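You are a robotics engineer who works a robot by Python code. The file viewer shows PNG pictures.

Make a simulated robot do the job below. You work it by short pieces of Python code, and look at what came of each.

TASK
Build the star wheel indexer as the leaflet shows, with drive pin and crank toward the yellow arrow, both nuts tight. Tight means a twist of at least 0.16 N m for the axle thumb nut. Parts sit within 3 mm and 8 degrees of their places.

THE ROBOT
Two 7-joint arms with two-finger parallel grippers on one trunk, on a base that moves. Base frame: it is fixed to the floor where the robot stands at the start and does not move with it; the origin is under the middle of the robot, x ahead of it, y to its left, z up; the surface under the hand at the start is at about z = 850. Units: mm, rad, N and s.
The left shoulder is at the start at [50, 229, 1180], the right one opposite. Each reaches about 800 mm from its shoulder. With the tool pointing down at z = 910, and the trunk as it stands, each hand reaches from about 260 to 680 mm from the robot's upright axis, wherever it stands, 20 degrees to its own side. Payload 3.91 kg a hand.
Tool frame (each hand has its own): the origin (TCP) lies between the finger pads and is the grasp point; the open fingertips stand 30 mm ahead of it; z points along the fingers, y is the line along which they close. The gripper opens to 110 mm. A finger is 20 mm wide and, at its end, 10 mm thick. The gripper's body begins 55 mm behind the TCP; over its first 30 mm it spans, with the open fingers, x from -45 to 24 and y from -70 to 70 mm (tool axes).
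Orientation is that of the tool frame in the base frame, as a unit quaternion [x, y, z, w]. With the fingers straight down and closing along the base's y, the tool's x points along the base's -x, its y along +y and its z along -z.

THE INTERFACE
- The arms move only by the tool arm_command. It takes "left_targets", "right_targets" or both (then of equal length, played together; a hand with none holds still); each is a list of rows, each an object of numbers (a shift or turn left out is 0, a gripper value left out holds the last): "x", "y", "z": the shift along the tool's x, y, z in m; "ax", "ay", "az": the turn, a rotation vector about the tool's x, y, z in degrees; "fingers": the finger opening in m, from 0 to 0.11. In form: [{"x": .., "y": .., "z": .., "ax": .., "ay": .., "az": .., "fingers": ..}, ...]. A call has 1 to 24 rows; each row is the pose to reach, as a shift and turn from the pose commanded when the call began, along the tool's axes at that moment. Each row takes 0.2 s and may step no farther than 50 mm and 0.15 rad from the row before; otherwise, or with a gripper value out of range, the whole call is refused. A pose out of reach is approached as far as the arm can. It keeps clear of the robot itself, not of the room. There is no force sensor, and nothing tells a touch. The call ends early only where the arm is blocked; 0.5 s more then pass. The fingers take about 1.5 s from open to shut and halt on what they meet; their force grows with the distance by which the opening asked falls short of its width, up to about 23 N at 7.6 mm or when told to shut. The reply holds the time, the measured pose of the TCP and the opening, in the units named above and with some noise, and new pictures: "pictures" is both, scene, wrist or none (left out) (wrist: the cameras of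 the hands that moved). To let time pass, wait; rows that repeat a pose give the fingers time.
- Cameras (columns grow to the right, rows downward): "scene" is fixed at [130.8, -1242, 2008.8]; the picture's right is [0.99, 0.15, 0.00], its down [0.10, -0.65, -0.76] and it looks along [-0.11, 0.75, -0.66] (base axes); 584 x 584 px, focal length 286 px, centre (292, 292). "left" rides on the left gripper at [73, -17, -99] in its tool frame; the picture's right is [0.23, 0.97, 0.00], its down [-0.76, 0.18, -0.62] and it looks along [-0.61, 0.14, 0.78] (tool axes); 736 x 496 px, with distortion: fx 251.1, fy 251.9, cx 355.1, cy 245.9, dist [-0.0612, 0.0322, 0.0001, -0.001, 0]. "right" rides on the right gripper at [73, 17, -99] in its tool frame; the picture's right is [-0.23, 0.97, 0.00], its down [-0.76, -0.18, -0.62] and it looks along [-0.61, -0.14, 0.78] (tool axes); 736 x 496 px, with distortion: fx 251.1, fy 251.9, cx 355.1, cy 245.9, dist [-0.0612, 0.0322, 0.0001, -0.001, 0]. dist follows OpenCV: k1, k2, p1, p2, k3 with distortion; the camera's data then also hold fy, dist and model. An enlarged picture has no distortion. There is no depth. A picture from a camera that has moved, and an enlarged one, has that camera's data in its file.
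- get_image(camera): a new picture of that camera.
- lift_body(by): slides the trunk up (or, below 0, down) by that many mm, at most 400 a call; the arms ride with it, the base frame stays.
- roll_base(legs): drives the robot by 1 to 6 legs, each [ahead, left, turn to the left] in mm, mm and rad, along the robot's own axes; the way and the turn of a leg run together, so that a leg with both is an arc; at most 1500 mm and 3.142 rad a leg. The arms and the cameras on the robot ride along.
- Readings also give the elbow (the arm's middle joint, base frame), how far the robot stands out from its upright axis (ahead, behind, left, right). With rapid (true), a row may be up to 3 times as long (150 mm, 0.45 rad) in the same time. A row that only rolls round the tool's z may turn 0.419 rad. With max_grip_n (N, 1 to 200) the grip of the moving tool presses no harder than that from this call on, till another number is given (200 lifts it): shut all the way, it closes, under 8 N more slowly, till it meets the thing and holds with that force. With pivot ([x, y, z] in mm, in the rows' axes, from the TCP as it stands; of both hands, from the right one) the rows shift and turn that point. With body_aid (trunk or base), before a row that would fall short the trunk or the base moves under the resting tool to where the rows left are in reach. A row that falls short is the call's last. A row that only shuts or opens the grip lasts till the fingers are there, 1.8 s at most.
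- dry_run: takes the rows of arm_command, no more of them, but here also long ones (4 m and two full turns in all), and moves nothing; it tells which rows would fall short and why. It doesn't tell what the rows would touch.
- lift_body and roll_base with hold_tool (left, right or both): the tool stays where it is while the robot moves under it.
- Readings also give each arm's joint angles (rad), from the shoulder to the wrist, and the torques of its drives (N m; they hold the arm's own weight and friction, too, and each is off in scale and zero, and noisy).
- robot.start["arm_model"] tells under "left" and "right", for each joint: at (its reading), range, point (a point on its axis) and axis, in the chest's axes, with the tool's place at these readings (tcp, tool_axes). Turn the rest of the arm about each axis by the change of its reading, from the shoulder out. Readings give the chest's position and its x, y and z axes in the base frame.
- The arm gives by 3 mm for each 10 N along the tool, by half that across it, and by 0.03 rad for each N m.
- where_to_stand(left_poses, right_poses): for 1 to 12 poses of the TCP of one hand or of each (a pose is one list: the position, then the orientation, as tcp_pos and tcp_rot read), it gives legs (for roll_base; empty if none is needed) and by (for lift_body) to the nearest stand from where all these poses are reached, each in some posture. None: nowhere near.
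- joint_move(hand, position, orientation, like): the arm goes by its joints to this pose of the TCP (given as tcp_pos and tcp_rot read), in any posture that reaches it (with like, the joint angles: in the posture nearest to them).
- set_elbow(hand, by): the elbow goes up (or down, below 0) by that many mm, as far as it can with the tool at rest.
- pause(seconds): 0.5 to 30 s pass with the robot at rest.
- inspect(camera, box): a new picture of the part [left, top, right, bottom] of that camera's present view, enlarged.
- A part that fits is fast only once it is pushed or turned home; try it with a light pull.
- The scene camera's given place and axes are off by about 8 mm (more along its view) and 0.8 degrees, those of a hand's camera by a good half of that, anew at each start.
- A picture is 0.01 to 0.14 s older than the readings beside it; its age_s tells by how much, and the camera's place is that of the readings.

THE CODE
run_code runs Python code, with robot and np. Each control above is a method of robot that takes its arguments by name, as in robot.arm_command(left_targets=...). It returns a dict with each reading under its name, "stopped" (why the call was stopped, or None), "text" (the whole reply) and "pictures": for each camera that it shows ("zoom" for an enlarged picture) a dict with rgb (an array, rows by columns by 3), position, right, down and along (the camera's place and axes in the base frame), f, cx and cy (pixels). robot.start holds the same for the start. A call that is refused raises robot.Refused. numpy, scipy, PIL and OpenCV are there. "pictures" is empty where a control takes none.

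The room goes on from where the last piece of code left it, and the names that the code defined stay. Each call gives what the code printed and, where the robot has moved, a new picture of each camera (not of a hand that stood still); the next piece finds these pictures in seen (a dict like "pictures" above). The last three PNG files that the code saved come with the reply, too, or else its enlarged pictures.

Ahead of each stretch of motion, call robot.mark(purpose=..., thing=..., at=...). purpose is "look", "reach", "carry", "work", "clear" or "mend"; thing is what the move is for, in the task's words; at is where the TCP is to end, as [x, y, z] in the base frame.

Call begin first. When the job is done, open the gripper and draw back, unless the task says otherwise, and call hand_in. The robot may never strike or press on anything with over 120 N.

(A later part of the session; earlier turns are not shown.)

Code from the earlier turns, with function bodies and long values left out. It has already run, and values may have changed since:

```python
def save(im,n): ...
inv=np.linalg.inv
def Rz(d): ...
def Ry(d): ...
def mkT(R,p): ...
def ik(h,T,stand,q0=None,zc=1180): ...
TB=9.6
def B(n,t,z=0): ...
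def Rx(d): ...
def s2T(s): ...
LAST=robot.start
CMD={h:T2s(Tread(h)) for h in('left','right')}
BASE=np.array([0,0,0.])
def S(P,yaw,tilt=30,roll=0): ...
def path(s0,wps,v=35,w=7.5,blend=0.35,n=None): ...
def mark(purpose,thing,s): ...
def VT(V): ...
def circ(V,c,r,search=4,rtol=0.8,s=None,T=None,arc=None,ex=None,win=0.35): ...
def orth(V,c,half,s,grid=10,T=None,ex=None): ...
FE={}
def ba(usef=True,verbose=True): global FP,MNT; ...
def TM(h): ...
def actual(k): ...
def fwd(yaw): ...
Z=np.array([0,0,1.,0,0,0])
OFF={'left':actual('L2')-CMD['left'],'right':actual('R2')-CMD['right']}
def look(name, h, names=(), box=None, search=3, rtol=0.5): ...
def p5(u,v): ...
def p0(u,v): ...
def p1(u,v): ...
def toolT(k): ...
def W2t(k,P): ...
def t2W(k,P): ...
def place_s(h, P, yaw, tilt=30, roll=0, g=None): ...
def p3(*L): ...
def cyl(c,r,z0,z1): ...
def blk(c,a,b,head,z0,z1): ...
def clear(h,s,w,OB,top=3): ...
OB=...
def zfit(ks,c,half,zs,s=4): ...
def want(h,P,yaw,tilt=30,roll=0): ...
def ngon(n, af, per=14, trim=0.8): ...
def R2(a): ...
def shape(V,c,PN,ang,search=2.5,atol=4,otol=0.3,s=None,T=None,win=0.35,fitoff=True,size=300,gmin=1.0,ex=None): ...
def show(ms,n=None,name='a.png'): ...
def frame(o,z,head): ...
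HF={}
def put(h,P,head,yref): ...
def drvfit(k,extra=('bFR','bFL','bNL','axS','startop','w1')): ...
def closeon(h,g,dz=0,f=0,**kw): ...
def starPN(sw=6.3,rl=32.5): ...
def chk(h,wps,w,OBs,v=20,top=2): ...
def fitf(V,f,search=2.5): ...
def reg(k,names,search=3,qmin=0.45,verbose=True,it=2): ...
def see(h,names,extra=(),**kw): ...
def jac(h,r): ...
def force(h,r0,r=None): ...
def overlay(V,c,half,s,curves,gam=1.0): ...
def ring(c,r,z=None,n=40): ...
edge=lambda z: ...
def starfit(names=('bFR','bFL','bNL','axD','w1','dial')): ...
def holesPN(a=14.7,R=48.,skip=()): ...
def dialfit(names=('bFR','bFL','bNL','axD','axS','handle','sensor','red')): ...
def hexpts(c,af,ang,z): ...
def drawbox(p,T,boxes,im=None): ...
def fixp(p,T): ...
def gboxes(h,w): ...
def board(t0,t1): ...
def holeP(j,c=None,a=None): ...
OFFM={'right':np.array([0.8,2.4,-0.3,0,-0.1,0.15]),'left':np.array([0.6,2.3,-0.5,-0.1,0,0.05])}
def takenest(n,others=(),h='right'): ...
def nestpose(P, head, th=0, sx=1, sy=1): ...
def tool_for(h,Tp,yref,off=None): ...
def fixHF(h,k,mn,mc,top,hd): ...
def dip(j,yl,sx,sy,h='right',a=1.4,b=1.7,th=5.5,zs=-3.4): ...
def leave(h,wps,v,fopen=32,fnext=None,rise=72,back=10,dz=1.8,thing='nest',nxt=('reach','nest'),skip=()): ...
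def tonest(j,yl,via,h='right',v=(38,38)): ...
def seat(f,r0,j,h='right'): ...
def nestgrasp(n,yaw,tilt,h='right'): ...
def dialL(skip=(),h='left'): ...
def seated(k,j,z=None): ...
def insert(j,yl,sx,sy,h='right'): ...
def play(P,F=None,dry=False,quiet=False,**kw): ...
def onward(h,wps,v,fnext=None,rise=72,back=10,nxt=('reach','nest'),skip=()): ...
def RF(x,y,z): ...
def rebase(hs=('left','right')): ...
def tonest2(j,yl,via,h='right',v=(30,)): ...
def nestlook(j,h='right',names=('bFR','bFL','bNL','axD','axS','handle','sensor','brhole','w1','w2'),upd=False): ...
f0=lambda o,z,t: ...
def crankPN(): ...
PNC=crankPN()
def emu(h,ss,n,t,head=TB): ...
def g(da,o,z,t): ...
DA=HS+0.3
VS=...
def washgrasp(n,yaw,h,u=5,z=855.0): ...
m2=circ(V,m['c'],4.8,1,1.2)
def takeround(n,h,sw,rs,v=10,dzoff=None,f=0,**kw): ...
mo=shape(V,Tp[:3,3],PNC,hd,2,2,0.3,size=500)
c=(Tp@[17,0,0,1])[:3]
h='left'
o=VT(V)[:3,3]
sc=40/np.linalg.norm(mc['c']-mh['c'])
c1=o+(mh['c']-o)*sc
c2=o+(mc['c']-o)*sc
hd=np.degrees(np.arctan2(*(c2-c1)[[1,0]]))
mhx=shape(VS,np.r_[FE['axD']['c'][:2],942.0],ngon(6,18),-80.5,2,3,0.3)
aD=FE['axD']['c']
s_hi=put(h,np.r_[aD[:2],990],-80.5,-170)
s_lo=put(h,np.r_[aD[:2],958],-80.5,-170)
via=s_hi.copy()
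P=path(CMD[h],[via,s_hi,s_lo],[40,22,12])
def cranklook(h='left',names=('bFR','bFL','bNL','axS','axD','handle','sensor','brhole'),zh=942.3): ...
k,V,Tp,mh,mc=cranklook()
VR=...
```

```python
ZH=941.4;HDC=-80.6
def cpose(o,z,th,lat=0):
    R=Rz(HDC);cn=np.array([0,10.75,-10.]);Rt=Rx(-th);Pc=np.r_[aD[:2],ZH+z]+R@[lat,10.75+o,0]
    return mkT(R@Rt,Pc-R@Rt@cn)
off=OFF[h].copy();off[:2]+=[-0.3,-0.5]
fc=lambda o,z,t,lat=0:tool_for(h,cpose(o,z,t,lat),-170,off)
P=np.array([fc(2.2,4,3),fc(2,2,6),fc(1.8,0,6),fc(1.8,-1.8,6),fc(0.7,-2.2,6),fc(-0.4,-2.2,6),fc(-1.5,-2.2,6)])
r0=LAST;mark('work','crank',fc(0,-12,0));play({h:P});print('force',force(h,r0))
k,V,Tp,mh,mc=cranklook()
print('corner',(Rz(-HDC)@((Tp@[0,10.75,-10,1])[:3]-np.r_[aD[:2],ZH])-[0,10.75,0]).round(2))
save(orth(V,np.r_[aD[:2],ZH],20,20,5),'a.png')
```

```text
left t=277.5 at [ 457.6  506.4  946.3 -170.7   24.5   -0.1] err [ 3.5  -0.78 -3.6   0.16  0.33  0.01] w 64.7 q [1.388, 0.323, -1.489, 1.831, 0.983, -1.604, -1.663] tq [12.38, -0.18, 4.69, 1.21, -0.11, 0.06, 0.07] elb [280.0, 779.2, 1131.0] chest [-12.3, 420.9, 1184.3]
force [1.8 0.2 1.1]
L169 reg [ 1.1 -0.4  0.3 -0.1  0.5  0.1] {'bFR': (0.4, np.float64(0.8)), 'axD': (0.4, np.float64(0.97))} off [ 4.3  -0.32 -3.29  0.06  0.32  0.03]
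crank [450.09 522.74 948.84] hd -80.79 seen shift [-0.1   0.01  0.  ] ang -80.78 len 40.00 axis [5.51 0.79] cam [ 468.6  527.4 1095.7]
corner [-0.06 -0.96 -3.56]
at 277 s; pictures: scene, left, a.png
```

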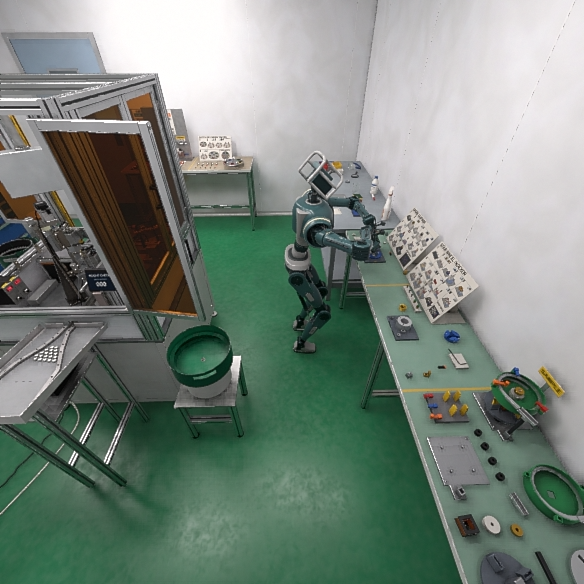

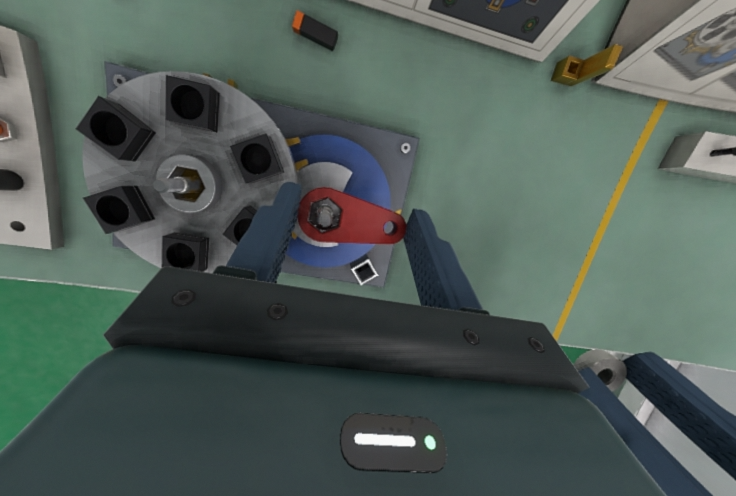

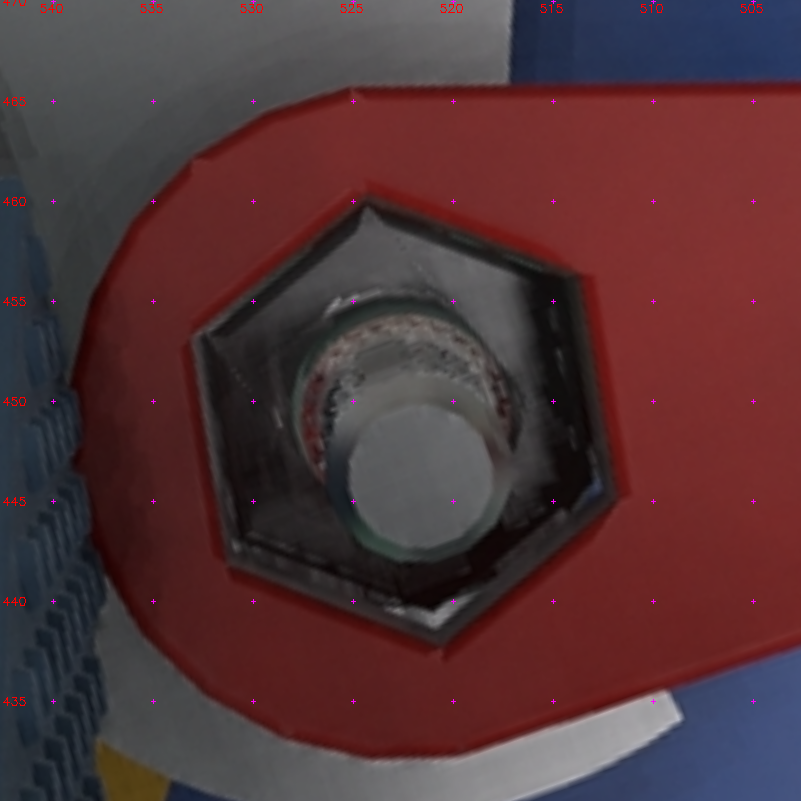

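```python
off=OFF[h].copy();off[2]=-2.8;off[:2]=[4.1,-0.35]
fc=lambda o,z,t,lat=0:tool_for(h,cpose(o,z,t,lat),-170,off)
P=np.array([fc(-0.7,-4.4,4),fc(-0.4,-5.8,2),fc(-0.1,-7.8,0.5),fc(0,-10,0),fc(0,-11.6,0),fc(0,-12.6,0)])
play({h:P});print('force',force(h,r0))
k,V,Tp,mh,mc=cranklook()
print('bottom',(Tp@[0,0,-10,1])[:3].round(2))
kR,VR=see('right',['bFR','axS','axD','disc2'],[dict(c=np.r_[aD[:2],938],r=30),dict(c=(Tp@[40,0,0,1])[:3],r=15)],qmin=0.6)
save(np.hstack([orth(V,np.r_[aD[:2],ZH],20,20,5),orth(VR,np.r_[aD[0]+3,aD[1]-10,940.],40,10,0)]),'a.png')
```

```text
left t=278.9 at [ 459.   506.3  938.4 -170.5   29.9    0.1] err [ 4.41 -0.85 -1.57  0.14  0.17  0.16] w 64.7 q [1.37, 0.332, -1.538, 1.89, 0.86, -1.588, -1.592] tq [10.73, 0.66, 3.38, 0.93, -0.11, -0.12, -0.01] elb [278.1, 778.9, 1125.5] chest [-12.8, 420.7, 1184.3]
force [ 0.3 -0.9  4.9]
L170 reg [ 0.   0.6 -0.1  0.   0.1 -0.6] {'bFR': (0.3, np.float64(0.78)), 'axS': (0.5, np.float64(0.8)), 'axD': (0.1, np.float64(1.0))} off [ 3.47 -0.11 -1.35  0.19  0.19  0.16]
crank [449.38 522.88 940.23] hd -80.47 seen shift [0.05 0.14 0.  ] ang -80.68 len 40.10 axis [0.11 0.15] cam [ 453.9  525.9 1088.2]
bottom [449.36 522.86 930.23]
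R171 reg [ 0.4  0.2  0.3 -0.5  0.2 -0.2] {'bFR': (1.1, np.float64(0.98)), 'axD': (0.6, np.float64(0.97)), 'disc2': (1.8, np.float64(0.72))} off [ 1.15 -0.14 -0.06  0.66 -0.11 -0.21]
at 279 s; pictures: scene, left, a.png
```

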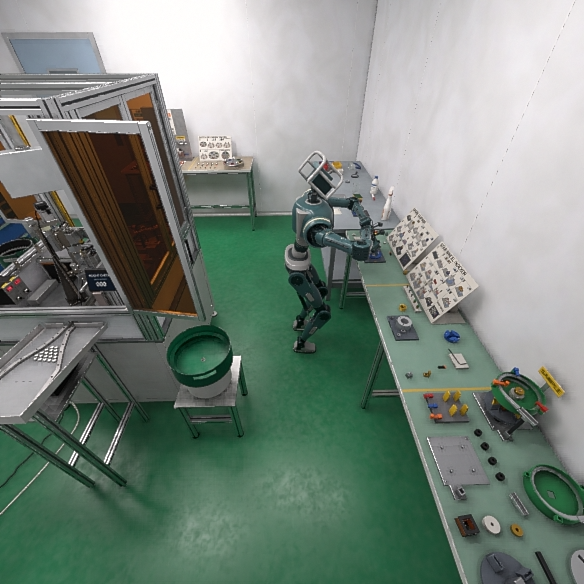

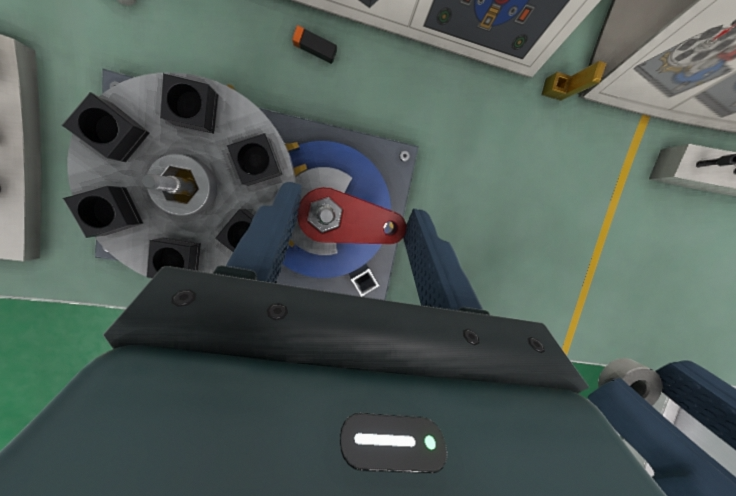

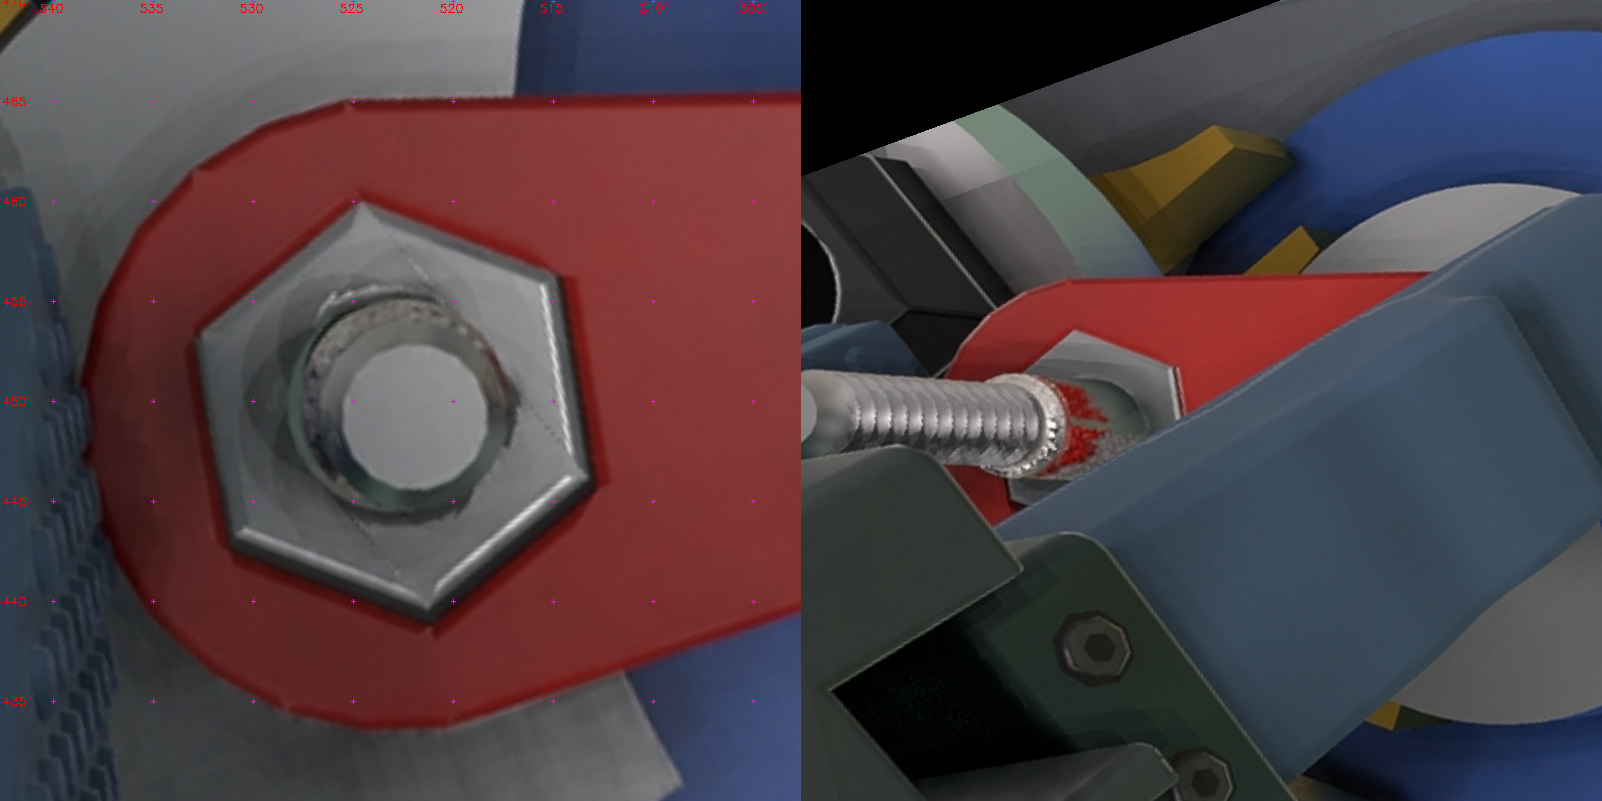

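```python
h='left'
CR=Tp.copy()
sg=S(np.r_[(FE['handle']['c']+3*fwd(-170))[:2],878],-170,30)
OFFM['left']=np.array([2.2,0.8,-2.0,0.15,0.1,0.12])
via=S(np.r_[B(515,600)[:2],1000],-170,30)-OFFM[h]
leave(h,[via,sg+85*Z-OFFM[h],sg+28*Z-OFFM[h]],[42,42,20],fopen=73,fnext=32,rise=62,back=4,dz=1.2,thing='crank',nxt=('reach','handle'))
k,V=see(h,['handle','sensor','brhole','w2','nut1','bNL','bFL','axS'],[dict(c=FE['handle']['c'],r=14),dict(c=np.array([470,780,885.]),r=32),dict(c=FE['sensor']['c'],r=14),dict(c=FE['nut1']['c'],r=18)],qmin=0.7)
m=circ(V,FE['handle']['c'],7.95,2,0.5);show(dict(o=m));print(actual(k),sg);KH1=k
```

```text
clearance [((13.4, 'handle', 'tip1'), 13), ((18.5, 'axD', 'tip-1'), 2), ((18.7, 'handle', 'tip1'), 12)] 14
left t=282.9 at [ 381.7  762.   903.4 -169.8   30.2   -0.2] err [ 3.04 -1.71 -4.64  0.31  0.26 -0.11] w 32.8 q [1.176, 1.243, -1.473, 2.246, 0.813, -1.192, -1.981] tq [7.92, 3.36, 4.3, 1.38, -0.6, 0.27, -0.01] elb [64.8, 956.7, 1137.5] chest [-12.6, 420.8, 1184.3]
L172 reg [ 0.  -0.1 -1.6  0.9 -0.7  0.3] {'handle': (0.4, np.float64(1.0)), 'sensor': (0.2, np.float64(0.99)), 'brhole': (0.7, np.float64(1.0)), 'bFL': (0.4, np.float64(0.83)), 'axS': (0.3, np.float64(0.88))} off [ 3.78 -0.16 -4.83  0.18  0.2  -0.04]
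o [377.92 763.87 889.7 ] r/off 7.93 q 1.00 
[ 382.45412909  763.50784024  903.17403848 -169.97084455   30.10140649   -0.15531627] [ 380.87333565  764.47270107  878.         -170.           30.            0.        ]
at 283 s; pictures: scene, left, a.png
```

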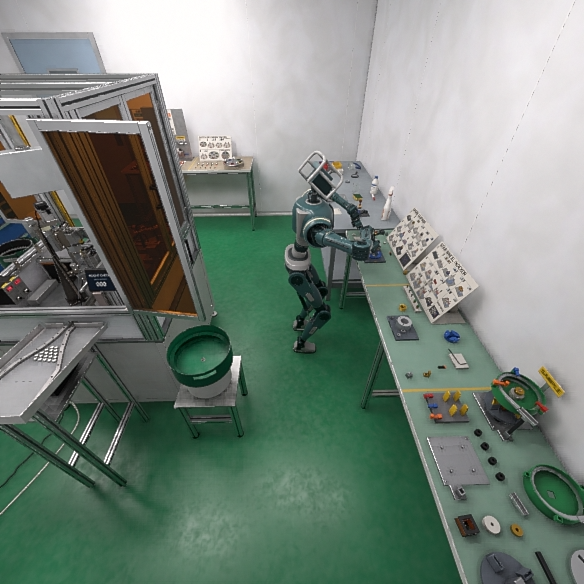

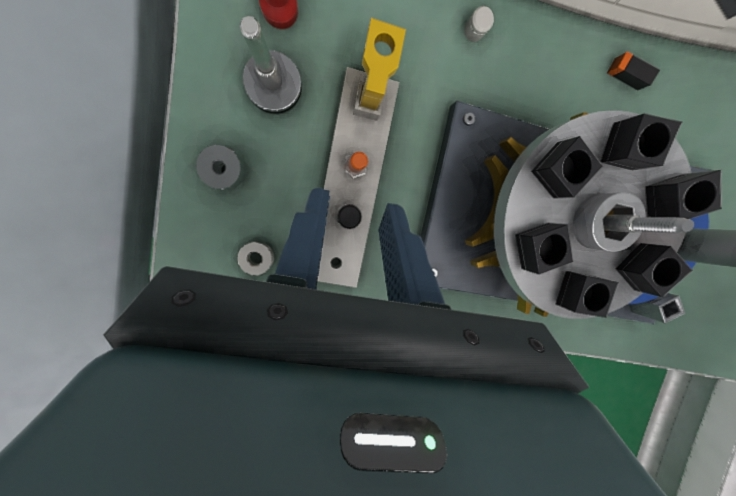

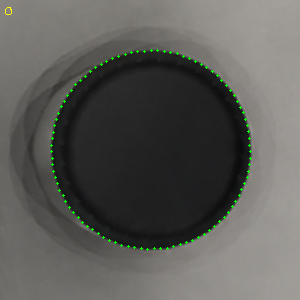

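```python
k=takeround('handle','left',sg,(13,18),dzoff=-3.6)
ch=(CR@[40,0,0,1])[:3]
kR,VR=see('right',['bFR','axS','axD','disc2'],[dict(c=(CR@[17,0,0,1])[:3],r=38),dict(c=np.array([413,468,880.]),r=22)],qmin=0.6)
mo=shape(VR,CR[:3,3],PNC,-80.5,2,2,0.3);mc=circ(VR,ch,4.27,2,0.3);show(dict(o=mo,c=mc));print(ch,VT(VR)[:3,3])
save(orth(VR,(CR@[17,0,0,1])[:3],42,10,10),'b.png')
```

```text
left t=284.1 at [ 379.6  766.4  877.5 -169.8   30.2   -0.2] err [ 2.52  1.73 -4.14  0.31  0.26 -0.11] w 32.8 q [1.119, 1.236, -1.503, 2.22, 0.738, -1.14, -1.957] tq [7.9, 3.38, 4.27, 1.32, -0.55, 0.28, -0.03] elb [67.0, 954.1, 1131.0] chest [-12.6, 420.9, 1184.3]
L173 reg [ 1.4 -0.   0.   0.2  0.2 -0.1] {'handle': (0.4, np.float64(1.0))} off [ 2.46  1.11 -3.93  0.29  0.21 -0.06]
r 7.96 g [ 4.37  1.36 18.62] tip [ 379.5  765.8  877.7 -169.9   30.1   -0.2]
left t=285.0 at [ 380.9  762.3  879.4 -169.8   30.2   -0.2] err [ 3.59 -1.04 -2.24  0.31  0.26 -0.11] w 14.5 q [1.189, 1.234, -1.566, 2.227, 0.75, -1.14, -1.939] tq [7.96, 2.09, 4.5, 1.12, -0.56, 0.26, 0.05] elb [66.1, 955.3, 1135.9] chest [-12.8, 421.5, 1179.8]
R174 reg [ 0.2  0.2  0.3 -0.4  0.2  0.1] {'bFR': (1.0, np.float64(0.98)), 'axS': (0.5, np.float64(0.87)), 'axD': (0.5, np.float64(0.88)), 'disc2': (1.3, np.float64(0.72))} off [ 1.19  0.18 -0.12  0.63 -0.11 -0.21]
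o [449.99 524.34 940.23] r/off 0.26 q 0.61 ang -82.01
c [456.2  481.2  940.32] r/off 4.32 q 0.80 
[456.0048438  483.4355199  940.31761423] [ 439.27360268  326.14624052 1135.74431177]
at 285 s; pictures: scene, left, a.png, b.png
```

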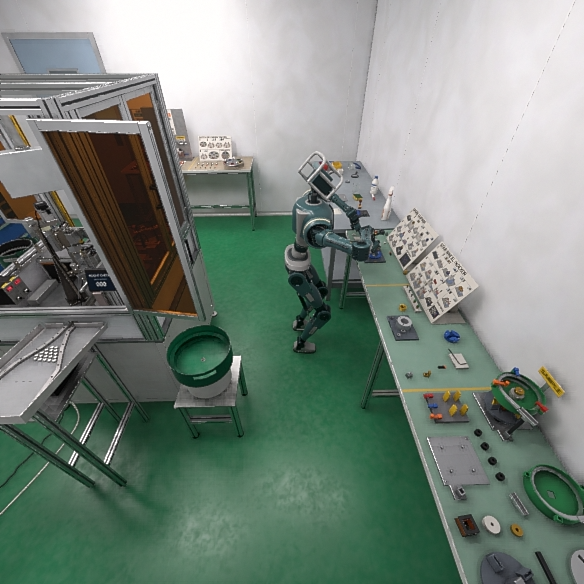

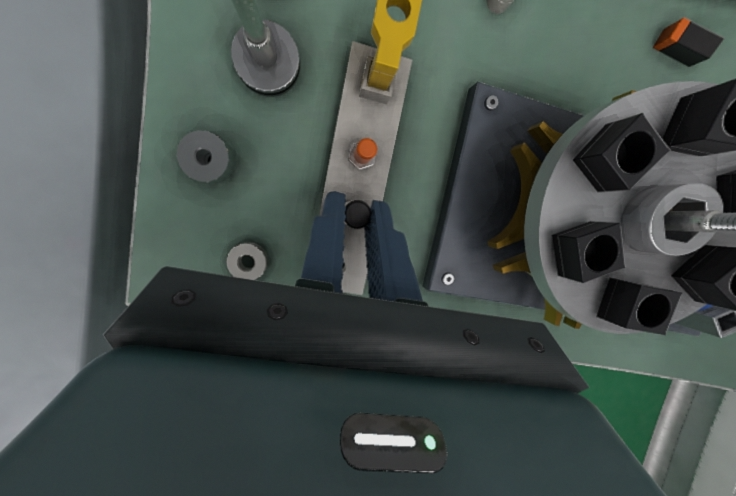

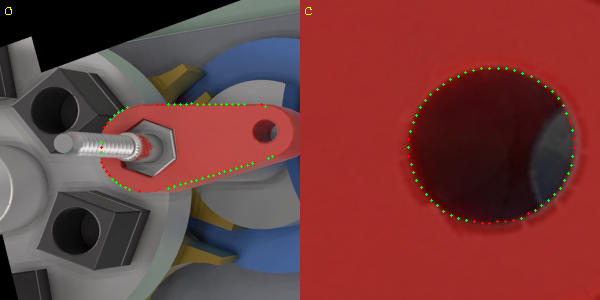

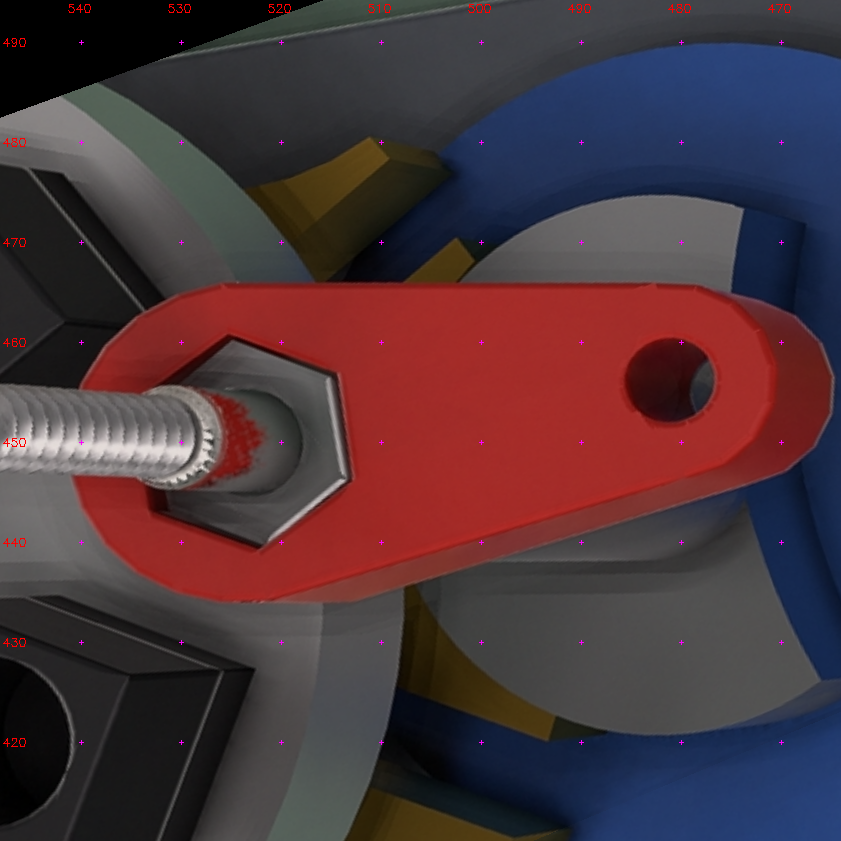

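```python
h='left'
k,V=see(h,['sensor','brhole','w2','bNL','bFL','axS','red'],[dict(c=FE['handle']['c'],r=14)],qmin=0.7)
m=circ(V,FE['handle']['c'],7.95,2,0.3);print(m['c'],m['r'],m['q'],W2t(k,m['c']),actual(k))
HF[h]=inv(toolT(k))@frame(m['c']-[0,0,30.2],[0,0,1],actual(k)[3]+180)
print(HF[h].round(3))
# crank pose from the right view: hole centre must be 40 from the hex centre
o=VT(VR)[:3,3];mx=shape(VR,CR[:3,3]+[0,0,1],ngon(6,18.9),-81,2,3,0.2);show(dict(h=m,x=mx))
for z in (937,937.5,938,938.5,939):
    p=o+(mc['c']-o)*(z-o[2])/(mc['c'][2]-o[2]);print(z,p.round(2),np.hypot(*(p-aD)[:2]).round(2),np.degrees(np.arctan2(*(p-aD)[[1,0]])).round(2))
KH2=k
```

```text
L175 reg [-0.3 -0.6 -1.5  0.3  0.1 -0.1] {'sensor': (0.5, np.float64(0.99)), 'w2': (0.6, np.float64(0.75)), 'bNL': (1.0, np.float64(0.73)), 'bFL': (0.5, np.float64(0.77))} off [ 2.54  0.27 -3.13  0.24  0.14 -0.1 ]
[378.07405584 763.01686834 889.69717071] 7.9586708255690874 0.7263157894736842 [ 4.00943582  0.1850997  19.34555954] [ 379.86825223  763.56853486  878.46759092 -169.90738645   30.04162653   -0.22252807]
[[  0.866  -0.002   0.501 -11.109]
 [ -0.     -1.     -0.004   0.302]
 [  0.501   0.003  -0.866  45.488]
 [  0.      0.      0.      1.   ]]
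h [378.07 763.02 889.7 ] r/off 7.96 q 0.73 
x [449.75 523.16 941.23] r/off 0.02 q 0.55 ang -80.73
937 [456.48 483.83 937.  ] 39.35 -80.58
937.5 [456.44 483.44 937.5 ] 39.74 -80.73
938 [456.4  483.04 938.  ] 40.12 -80.89
938.5 [456.35 482.64 938.5 ] 40.51 -81.03
939 [456.31 482.25 939.  ] 40.89 -81.18
at 285 s; pictures: a.png
```

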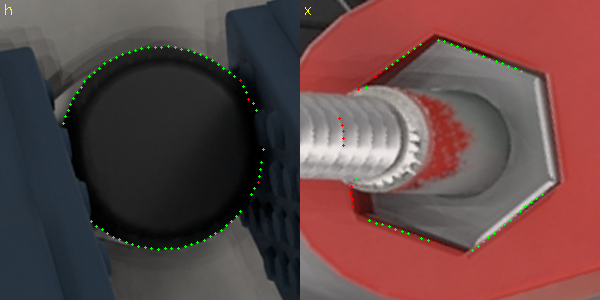

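```python
CH=np.array([456.4,482.9,938.2]);HDC=-80.85
OB['crank']=np.vstack([cyl(aD,16,930,942),blk(aD+20*Rz(HDC)[:,0],40,24,HDC,928,941),cyl(CH,10,928,939)])
def hpose(P,lean,pl=0):  # peg end centre at P, axis leaning by lean deg toward the arrow
    R=Rz(HDC)@Ry(lean)@Rz(90+0.85);return mkT(R,np.asarray(P,float)+R@[0,0,pl])
s0=CMD[h].copy();offm=np.array([3.6,0.0,-2.2,0.15,0.1,0.12])
s1=tool_for(h,hpose(CH+[0,0,7],-3,10),-170,offm)
w1=s0+16*Z;w2=s0+100*Z;w2[:2]+=[4,-22];w3=S(np.r_[B(520,560)[:2],1020],-170,30)-offm;w4=s1.copy();w4[2]=1016;w4[:2]+=[-1,4]
P=path(s0,[w1,w2,w3,w4,s1+14*Z,s1],[10,32,42,42,22,12])
print([(s2T(s+offm)@HF[h]@[0,0,-11,1])[:3].round(0) for s in P])
print(min(clear(h,s+offm,16,OB,1)[0] for s in P))
pc=min((round(float(np.linalg.norm(x-(s2T(s+offm)@HF[h]@[0,0,-5,1])[:3],axis=1).min()),1),kk) for s in P[2:-3] for kk,x in OB.items());print(pc,s1)
```

```text
[array([379., 763., 853.]), array([379., 761., 865.]), array([380., 757., 886.]), array([381., 750., 914.]), array([385., 736., 941.]), array([393., 710., 961.]), array([405., 675., 975.]), array([417., 638., 985.]), array([427., 599., 988.]), array([437., 559., 987.]), array([447., 520., 985.]), array([454., 494., 976.]), array([456., 484., 962.]), array([456., 483., 948.]), array([456., 483., 944.])]
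(15.7, 'axD', 'tip-1')
(23.2, 'axD') [ 454.35403684  484.94532052  976.31730204 -170.14900689   29.89709029    2.65714157]
at 285 s; pictures: none, as the robot has not moved
```

```python
w1=s0+28*Z
P=path(s0,[w1,w2,w3,w4,s1+14*Z,s1],[12,32,42,42,22,12])
print((P[:4,:3]-s0[:3]).round(1))
mark('carry','handle',tool_for(h,hpose(CH,0,0),-170,offm));play({h:P});OFF[h]=offm.copy();FE['handle_old']=FE.pop('handle')
Tp=s2T(CMD[h]+OFF[h])@HF[h]
k,V=see(h,['bFR','bFL','axS','axD'],[dict(c=(Tp@[0,0,30,1])[:3],r=14),dict(c=CH,r=16),dict(c=np.array([413,468,880.]),r=22)],qmin=0.7)
Tp=toolT(k)@HF[h];m=circ(V,(Tp@[0,0,30.2,1])[:3],7.95,2,0.3);print('top shift',m['c']-(Tp@[0,0,30.2,1])[:3],'peg end',(Tp@[0,0,-10,1])[:3]-CH,Tp[:3,2]*57.3)
kR,VR=see('right',['bFR','axS','disc2'],[dict(c=CH+[0,0,10],r=26)],qmin=0.6)
cur=[((Tp@np.c_[ring([0,0,z],r),np.ones(40)].T).T[:,:3],col) for z,r,col in((0,8,(0,255,0)),(-10,4,(0,255,255)))]+[(ring(CH,4.3),(255,255,0))]
save(np.hstack([overlay(VR,CH+[0,0,8],24,16,cur,0.7),overlay(V,CH+[0,0,8],24,16,cur,0.7)]),'a.png')
```

```text
[[ 0.   0.   4.2]
 [ 0.   0.  15.2]
 [ 0.4 -2.4 32. ]
 [ 1.6 -8.8 56.6]]
left t=288.5 at [ 457.8  484.1  974.6 -170.1   29.8    2.6] err [ 3.44 -0.87 -1.72  0.02 -0.1  -0.02] w 14.5 q [1.433, 0.281, -1.487, 1.88, 0.935, -1.621, -1.56] tq [12.88, -0.19, 5.26, 0.58, -0.63, 0.04, 0.01] elb [286.2, 766.7, 1139.3] chest [-11.2, 421.7, 1181.8]
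L176 reg [ 0.6  0.7 -0.7 -0.1  1.   0.1] {'bFR': (0.3, np.float64(0.83)), 'axD': (0.3, np.float64(1.0))} off [ 3.35 -0.53 -2.45 -0.01 -0.09 -0.13]
top shift [ 0.0275571  -0.01172139  0.        ] peg end [-0.37065729 -0.41865171  6.7472166 ] [-0.24055674  2.7449327  57.23370927]
R177 reg [ 0.3  0.2  0.5 -0.1  0.4 -0.6] {'bFR': (1.0, np.float64(1.0)), 'disc2': (1.0, np.float64(0.69))} off [ 1.22  0.11 -0.48  0.69 -0.11 -0.2 ]
at 288 s; pictures: scene, left, a.png
```

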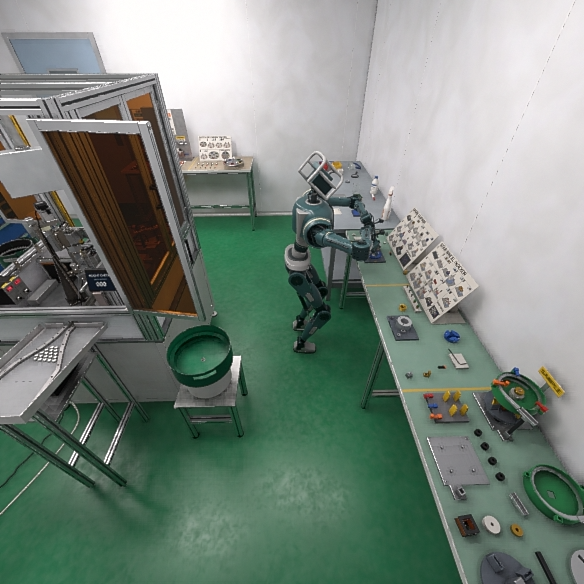

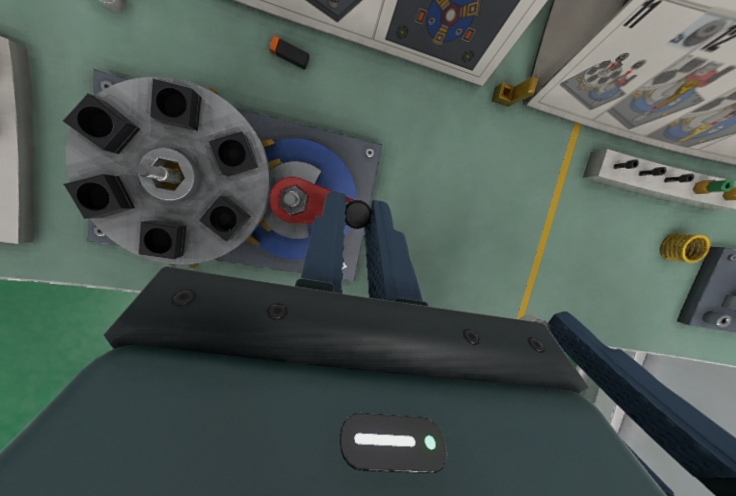

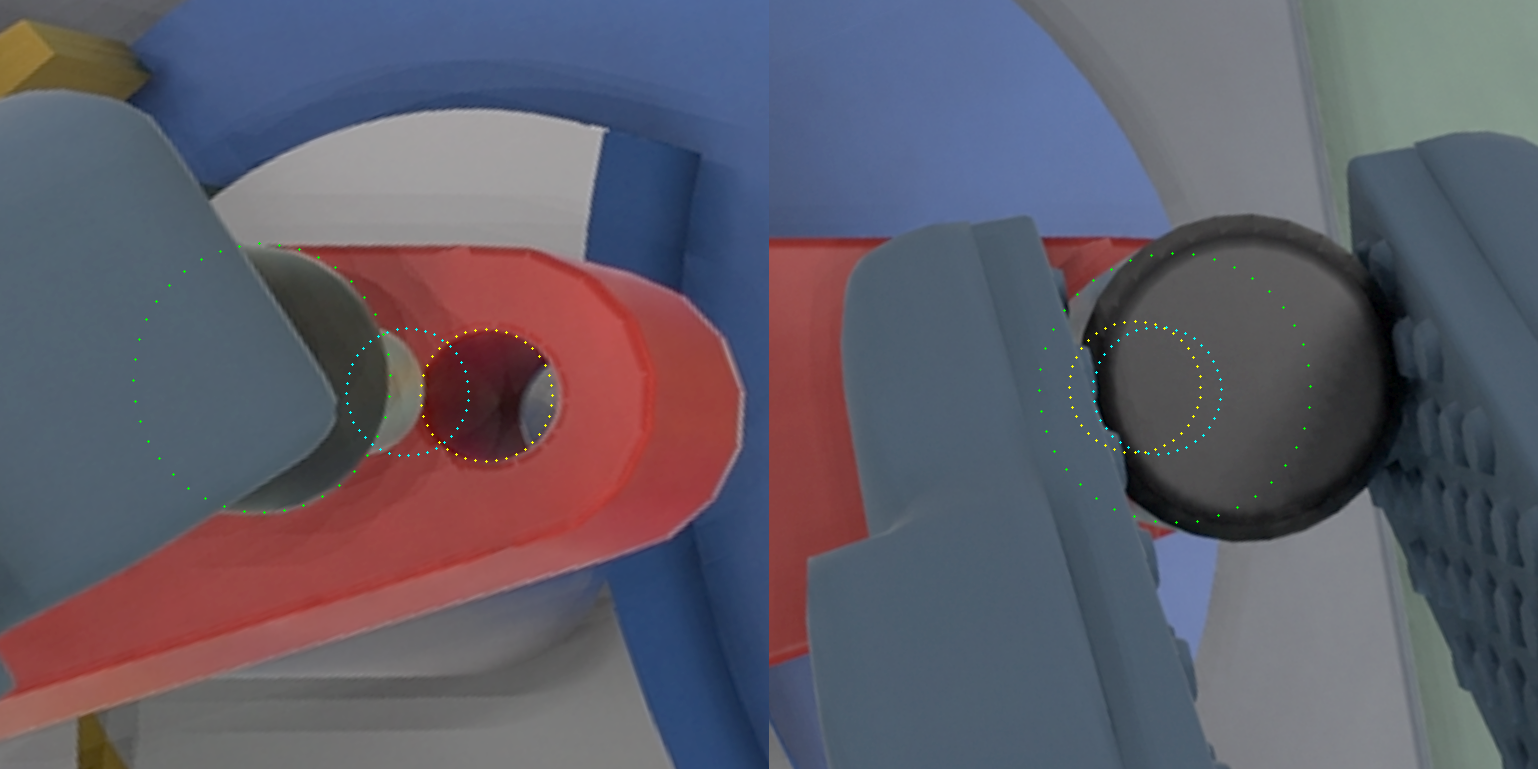

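```python
off=OFF[h].copy();off[2]=-2.6;u=Rz(HDC)[:,0]
fh=lambda o,z,l:tool_for(h,hpose(CH+o*u+[0,0,z],l,7),-170,off)
P=np.array([fh(0.8,6.5,-4),fh(1.3,2.5,-5),fh(1.3,0,-5),fh(1.3,-1.7,-5),fh(0.4,-2.1,-5),fh(-0.5,-2.1,-5),fh(-1.4,-2.1,-5)])
r0=LAST;mark('work','handle',fh(0,-7,3));play({h:P});print('force',force(h,r0))
def handlook():
    Tp=s2T(CMD[h]+OFF[h])@HF[h]
    k,V=see(h,['bFR','bFL','axS','axD'],[dict(c=(Tp@[0,0,30,1])[:3],r=14),dict(c=CH,r=16)],qmin=0.7)
    Tp=toolT(k)@HF[h];m=circ(V,(Tp@[0,0,30.2,1])[:3],7.95,2,0.3);print('top shift',(m['c']-(Tp@[0,0,30.2,1])[:3]).round(2),'peg end',(Rz(-HDC)@((Tp@[0,0,-7,1])[:3]-CH)).round(2),(Rz(-HDC)@Tp[:3,2]*57.3).round(1))
    kR,VR=see('right',['bFR','axS','disc2'],[dict(c=CH+[0,0,10],r=26)],qmin=0.6,verbose=False)
    cur=[((Tp@np.c_[ring([0,0,z],r),np.ones(40)].T).T[:,:3],col) for z,r,col in((0,8,(0,255,0)),(-7,4,(0,255,255)))]+[(ring(CH,4.3),(255,255,0))]
    save(np.hstack([overlay(VR,CH+[0,0,8],24,16,cur,0.7),overlay(V,CH+[0,0,8],24,16,cur,0.7)]),'a.png');return k,Tp
k,Tp=handlook()
```

```text
left t=290.2 at [ 458.   486.3  963.  -169.9   30.3    5.1] err [ 3.74 -1.31 -1.55  0.14  0.24  0.23] w 14.5 q [1.4, 0.316, -1.494, 1.908, 0.892, -1.571, -1.538] tq [12.49, 1.25, 4.27, 0.49, -0.41, -0.55, 0.01] elb [278.5, 775.1, 1136.1] chest [-11.1, 421.5, 1181.8]
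force [ 1.1 -2.6  1.1]
L178 reg [ 1.  -0.6 -0.5 -0.1  0.3  0.1] {'bFR': (0.3, np.float64(0.85)), 'axD': (0.2, np.float64(1.0))} off [ 3.79 -1.28 -1.95  0.08  0.3   0.28]
top shift [ 0.03 -0.06  0.  ] peg end [-0.41  0.5  -1.44] [-5.4 -0.4 57. ]
at 290 s; pictures: scene, left, a.png
```

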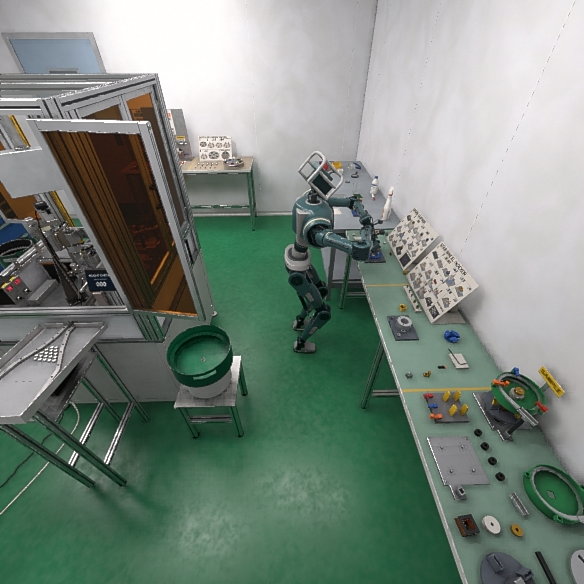

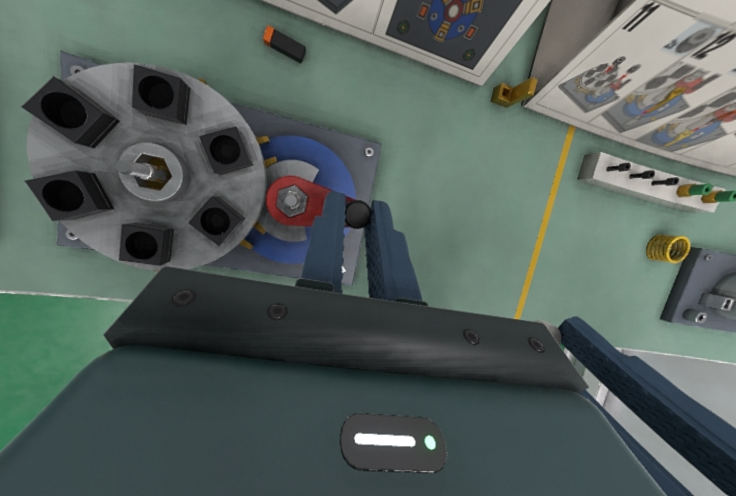

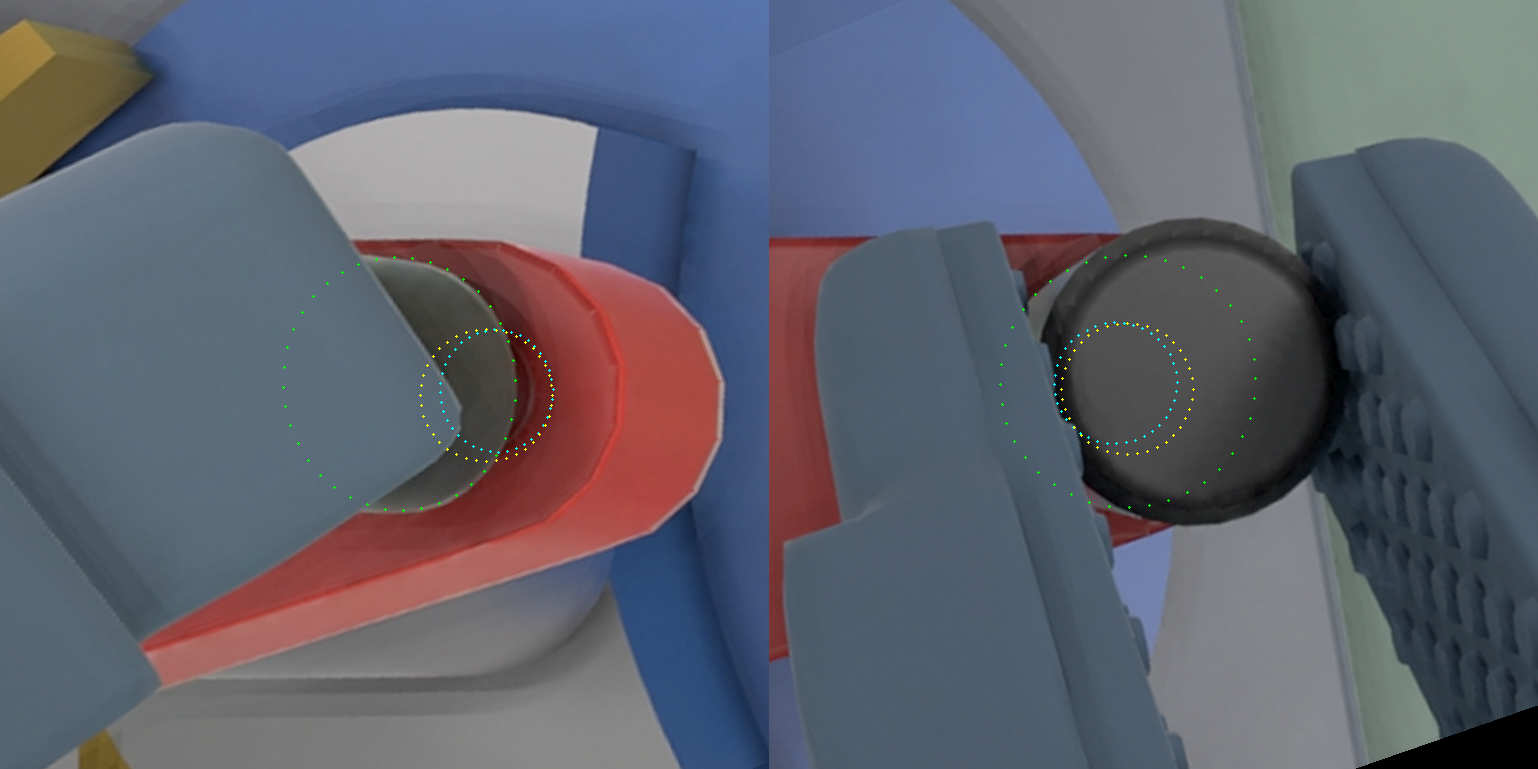

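```python
off=np.array([3.6,-0.9,-2.0,0.08,0.2,0.2])
fh=lambda o,z,l:tool_for(h,hpose(CH+o*u+[0,0,z],l,7),-170,off)
P=np.array([fh(-0.6,-2.8,-3),fh(-0.4,-3.8,-0.8),fh(-0.3,-5.3,1.2),fh(-0.4,-6.9,2.6),fh(-0.5,-8.0,3.2)])
play({h:P});print('force',force(h,r0))
k,Tp=handlook()
```

```text
left t=291.4 at [ 457.8  482.2  958.2 -169.7   29.9   -3.4] err [ 3.07 -1.21  0.09  0.38 -0.03  0.18] w 14.5 q [1.435, 0.211, -1.543, 1.813, 0.92, -1.674, -1.573] tq [12.18, 0.11, 3.53, 0.25, -0.22, -0.39, -0.07] elb [292.0, 748.3, 1142.0] chest [-11.4, 421.6, 1181.9]
force [ 0.7 -2.   3.2]
L180 reg [ 0.6 -0.9  0.8  0.6  0.3 -1.1] {'bFR': (0.6, np.float64(0.8)), 'axS': (0.5, np.float64(0.88))} off [ 3.71 -0.86 -1.13  0.31  0.04  0.24]
top shift [0.02 0.03 0.  ] peg end [-0.49  0.04 -7.12] [ 3.2  0.2 57.2]
at 291 s; pictures: scene, left, a.png
```

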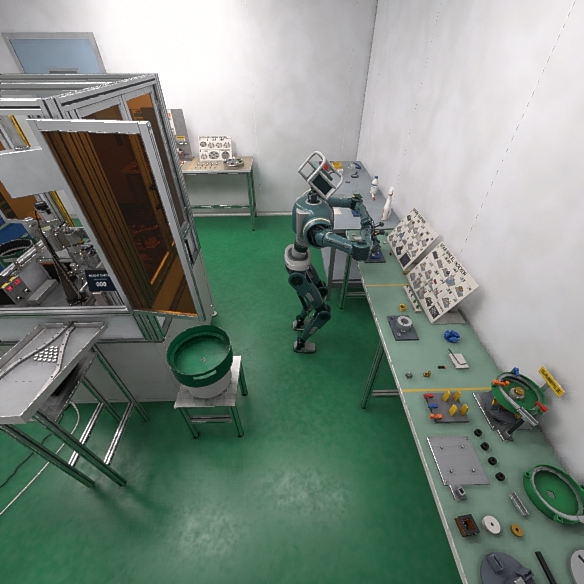

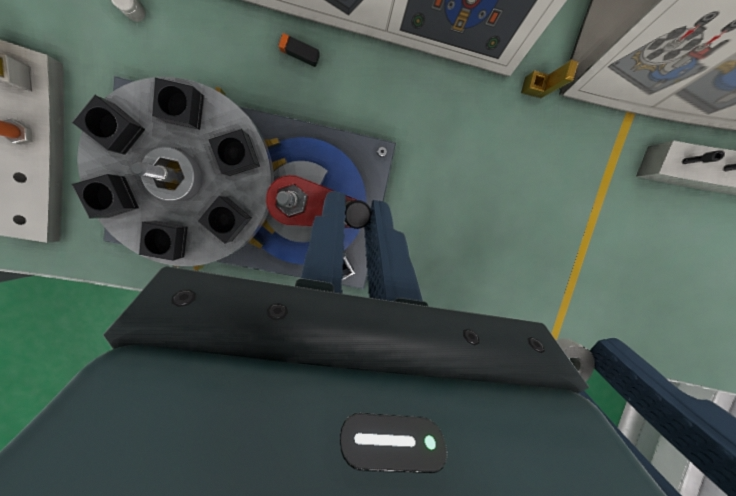

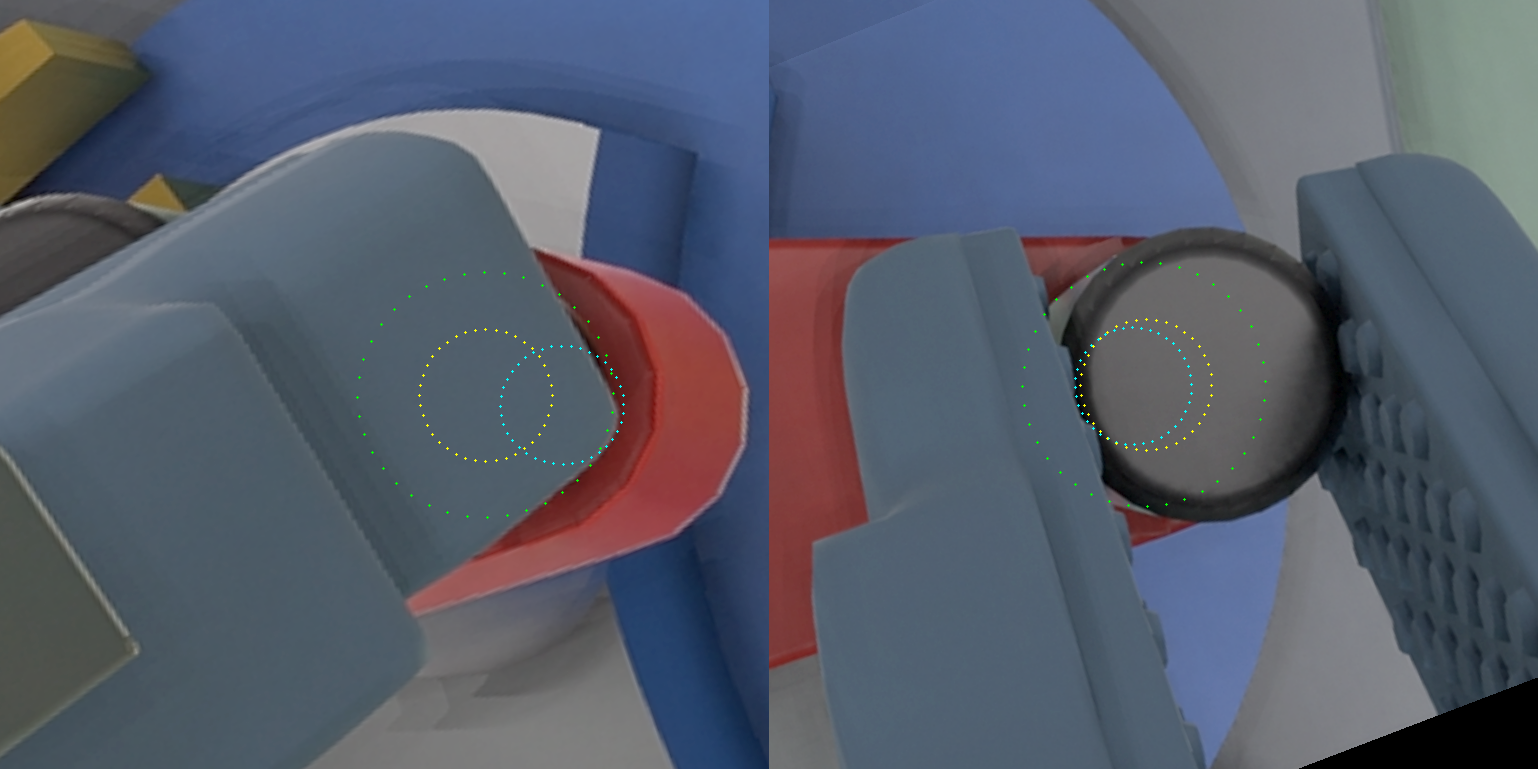

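```python
h='left'
HT=(Tp@[0,0,30.2,1])[:3];print(HT)
OB['handle']=np.vstack([cyl(CH+u*(0.07*dz),8,938+dz,938+dz+5) for dz in (0,5,10,15,20,25.5)])
OB['holder']=blk(np.array([397.5,767.3]),156,33,TB,850,860)
OFFM['left']=np.array([3.0,0.2,-3.2,0.2,0.15,0.05])
sw=washgrasp('w2',-170,h)
via=S(np.r_[B(505,560)[:2],1012],-170,30)-OFFM[h];via2=S(np.r_[B(468,720)[:2],985],-170,30)-OFFM[h]
leave(h,[via,via2,sw+60*Z-OFFM[h],sw+20*Z-OFFM[h]],[42,42,38,18],fopen=23,fnext=40,rise=45,back=3,dz=0.8,thing='handle',nxt=('reach','washer'))
k,V=see(h,['w2','sensor','brhole','nut1','bNL','bFL'],[dict(c=FE['w2']['c'],r=17),dict(c=FE['nut1']['c'],r=18)],qmin=0.7)
m=circ(V,FE['w2']['c'],12.97,2,0.5);m2=circ(V,m['c'],4.8,1,1.2);show(dict(o=m,i=m2));print(actual(k),sw)
```

```text
[456.79825328 481.38491211 968.22117776]
Traceback (most recent call last):
  File "code132", line 8, in <module>
    leave(h,[via,via2,sw+60*Z-OFFM[h],sw+20*Z-OFFM[h]],[42,42,38,18],fopen=23,fnext=40,rise=45,back=3,dz=0.8,thing='handle',nxt=('reach','washer'))
    ~~~~~^^^^^^^^^^^^^^^^^^^^^^^^^^^^^^^^^^^^^^^^^^^^^^^^^^^^^^^^^^^^^^^^^^^^^^^^^^^^^^^^^^^^^^^^^^^^^^^^^^^^^^^^^^^^^^^^^^^^^^^^^^^^^^^^^^^^^^^^^^
  File "code79", line 5, in leave
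    P=path(CMD[h],W,[12,30]+list(v));O={k:x for k,x in OB.items() if k not in skip and (k[0]!='h' or k=='handle' or int(k[1]) in FILLED)}
                                                                                                                    ~~~^^^^^^
ValueError: invalid literal for int() with base 10: 'o'
at 292 s; pictures: scene, left
```

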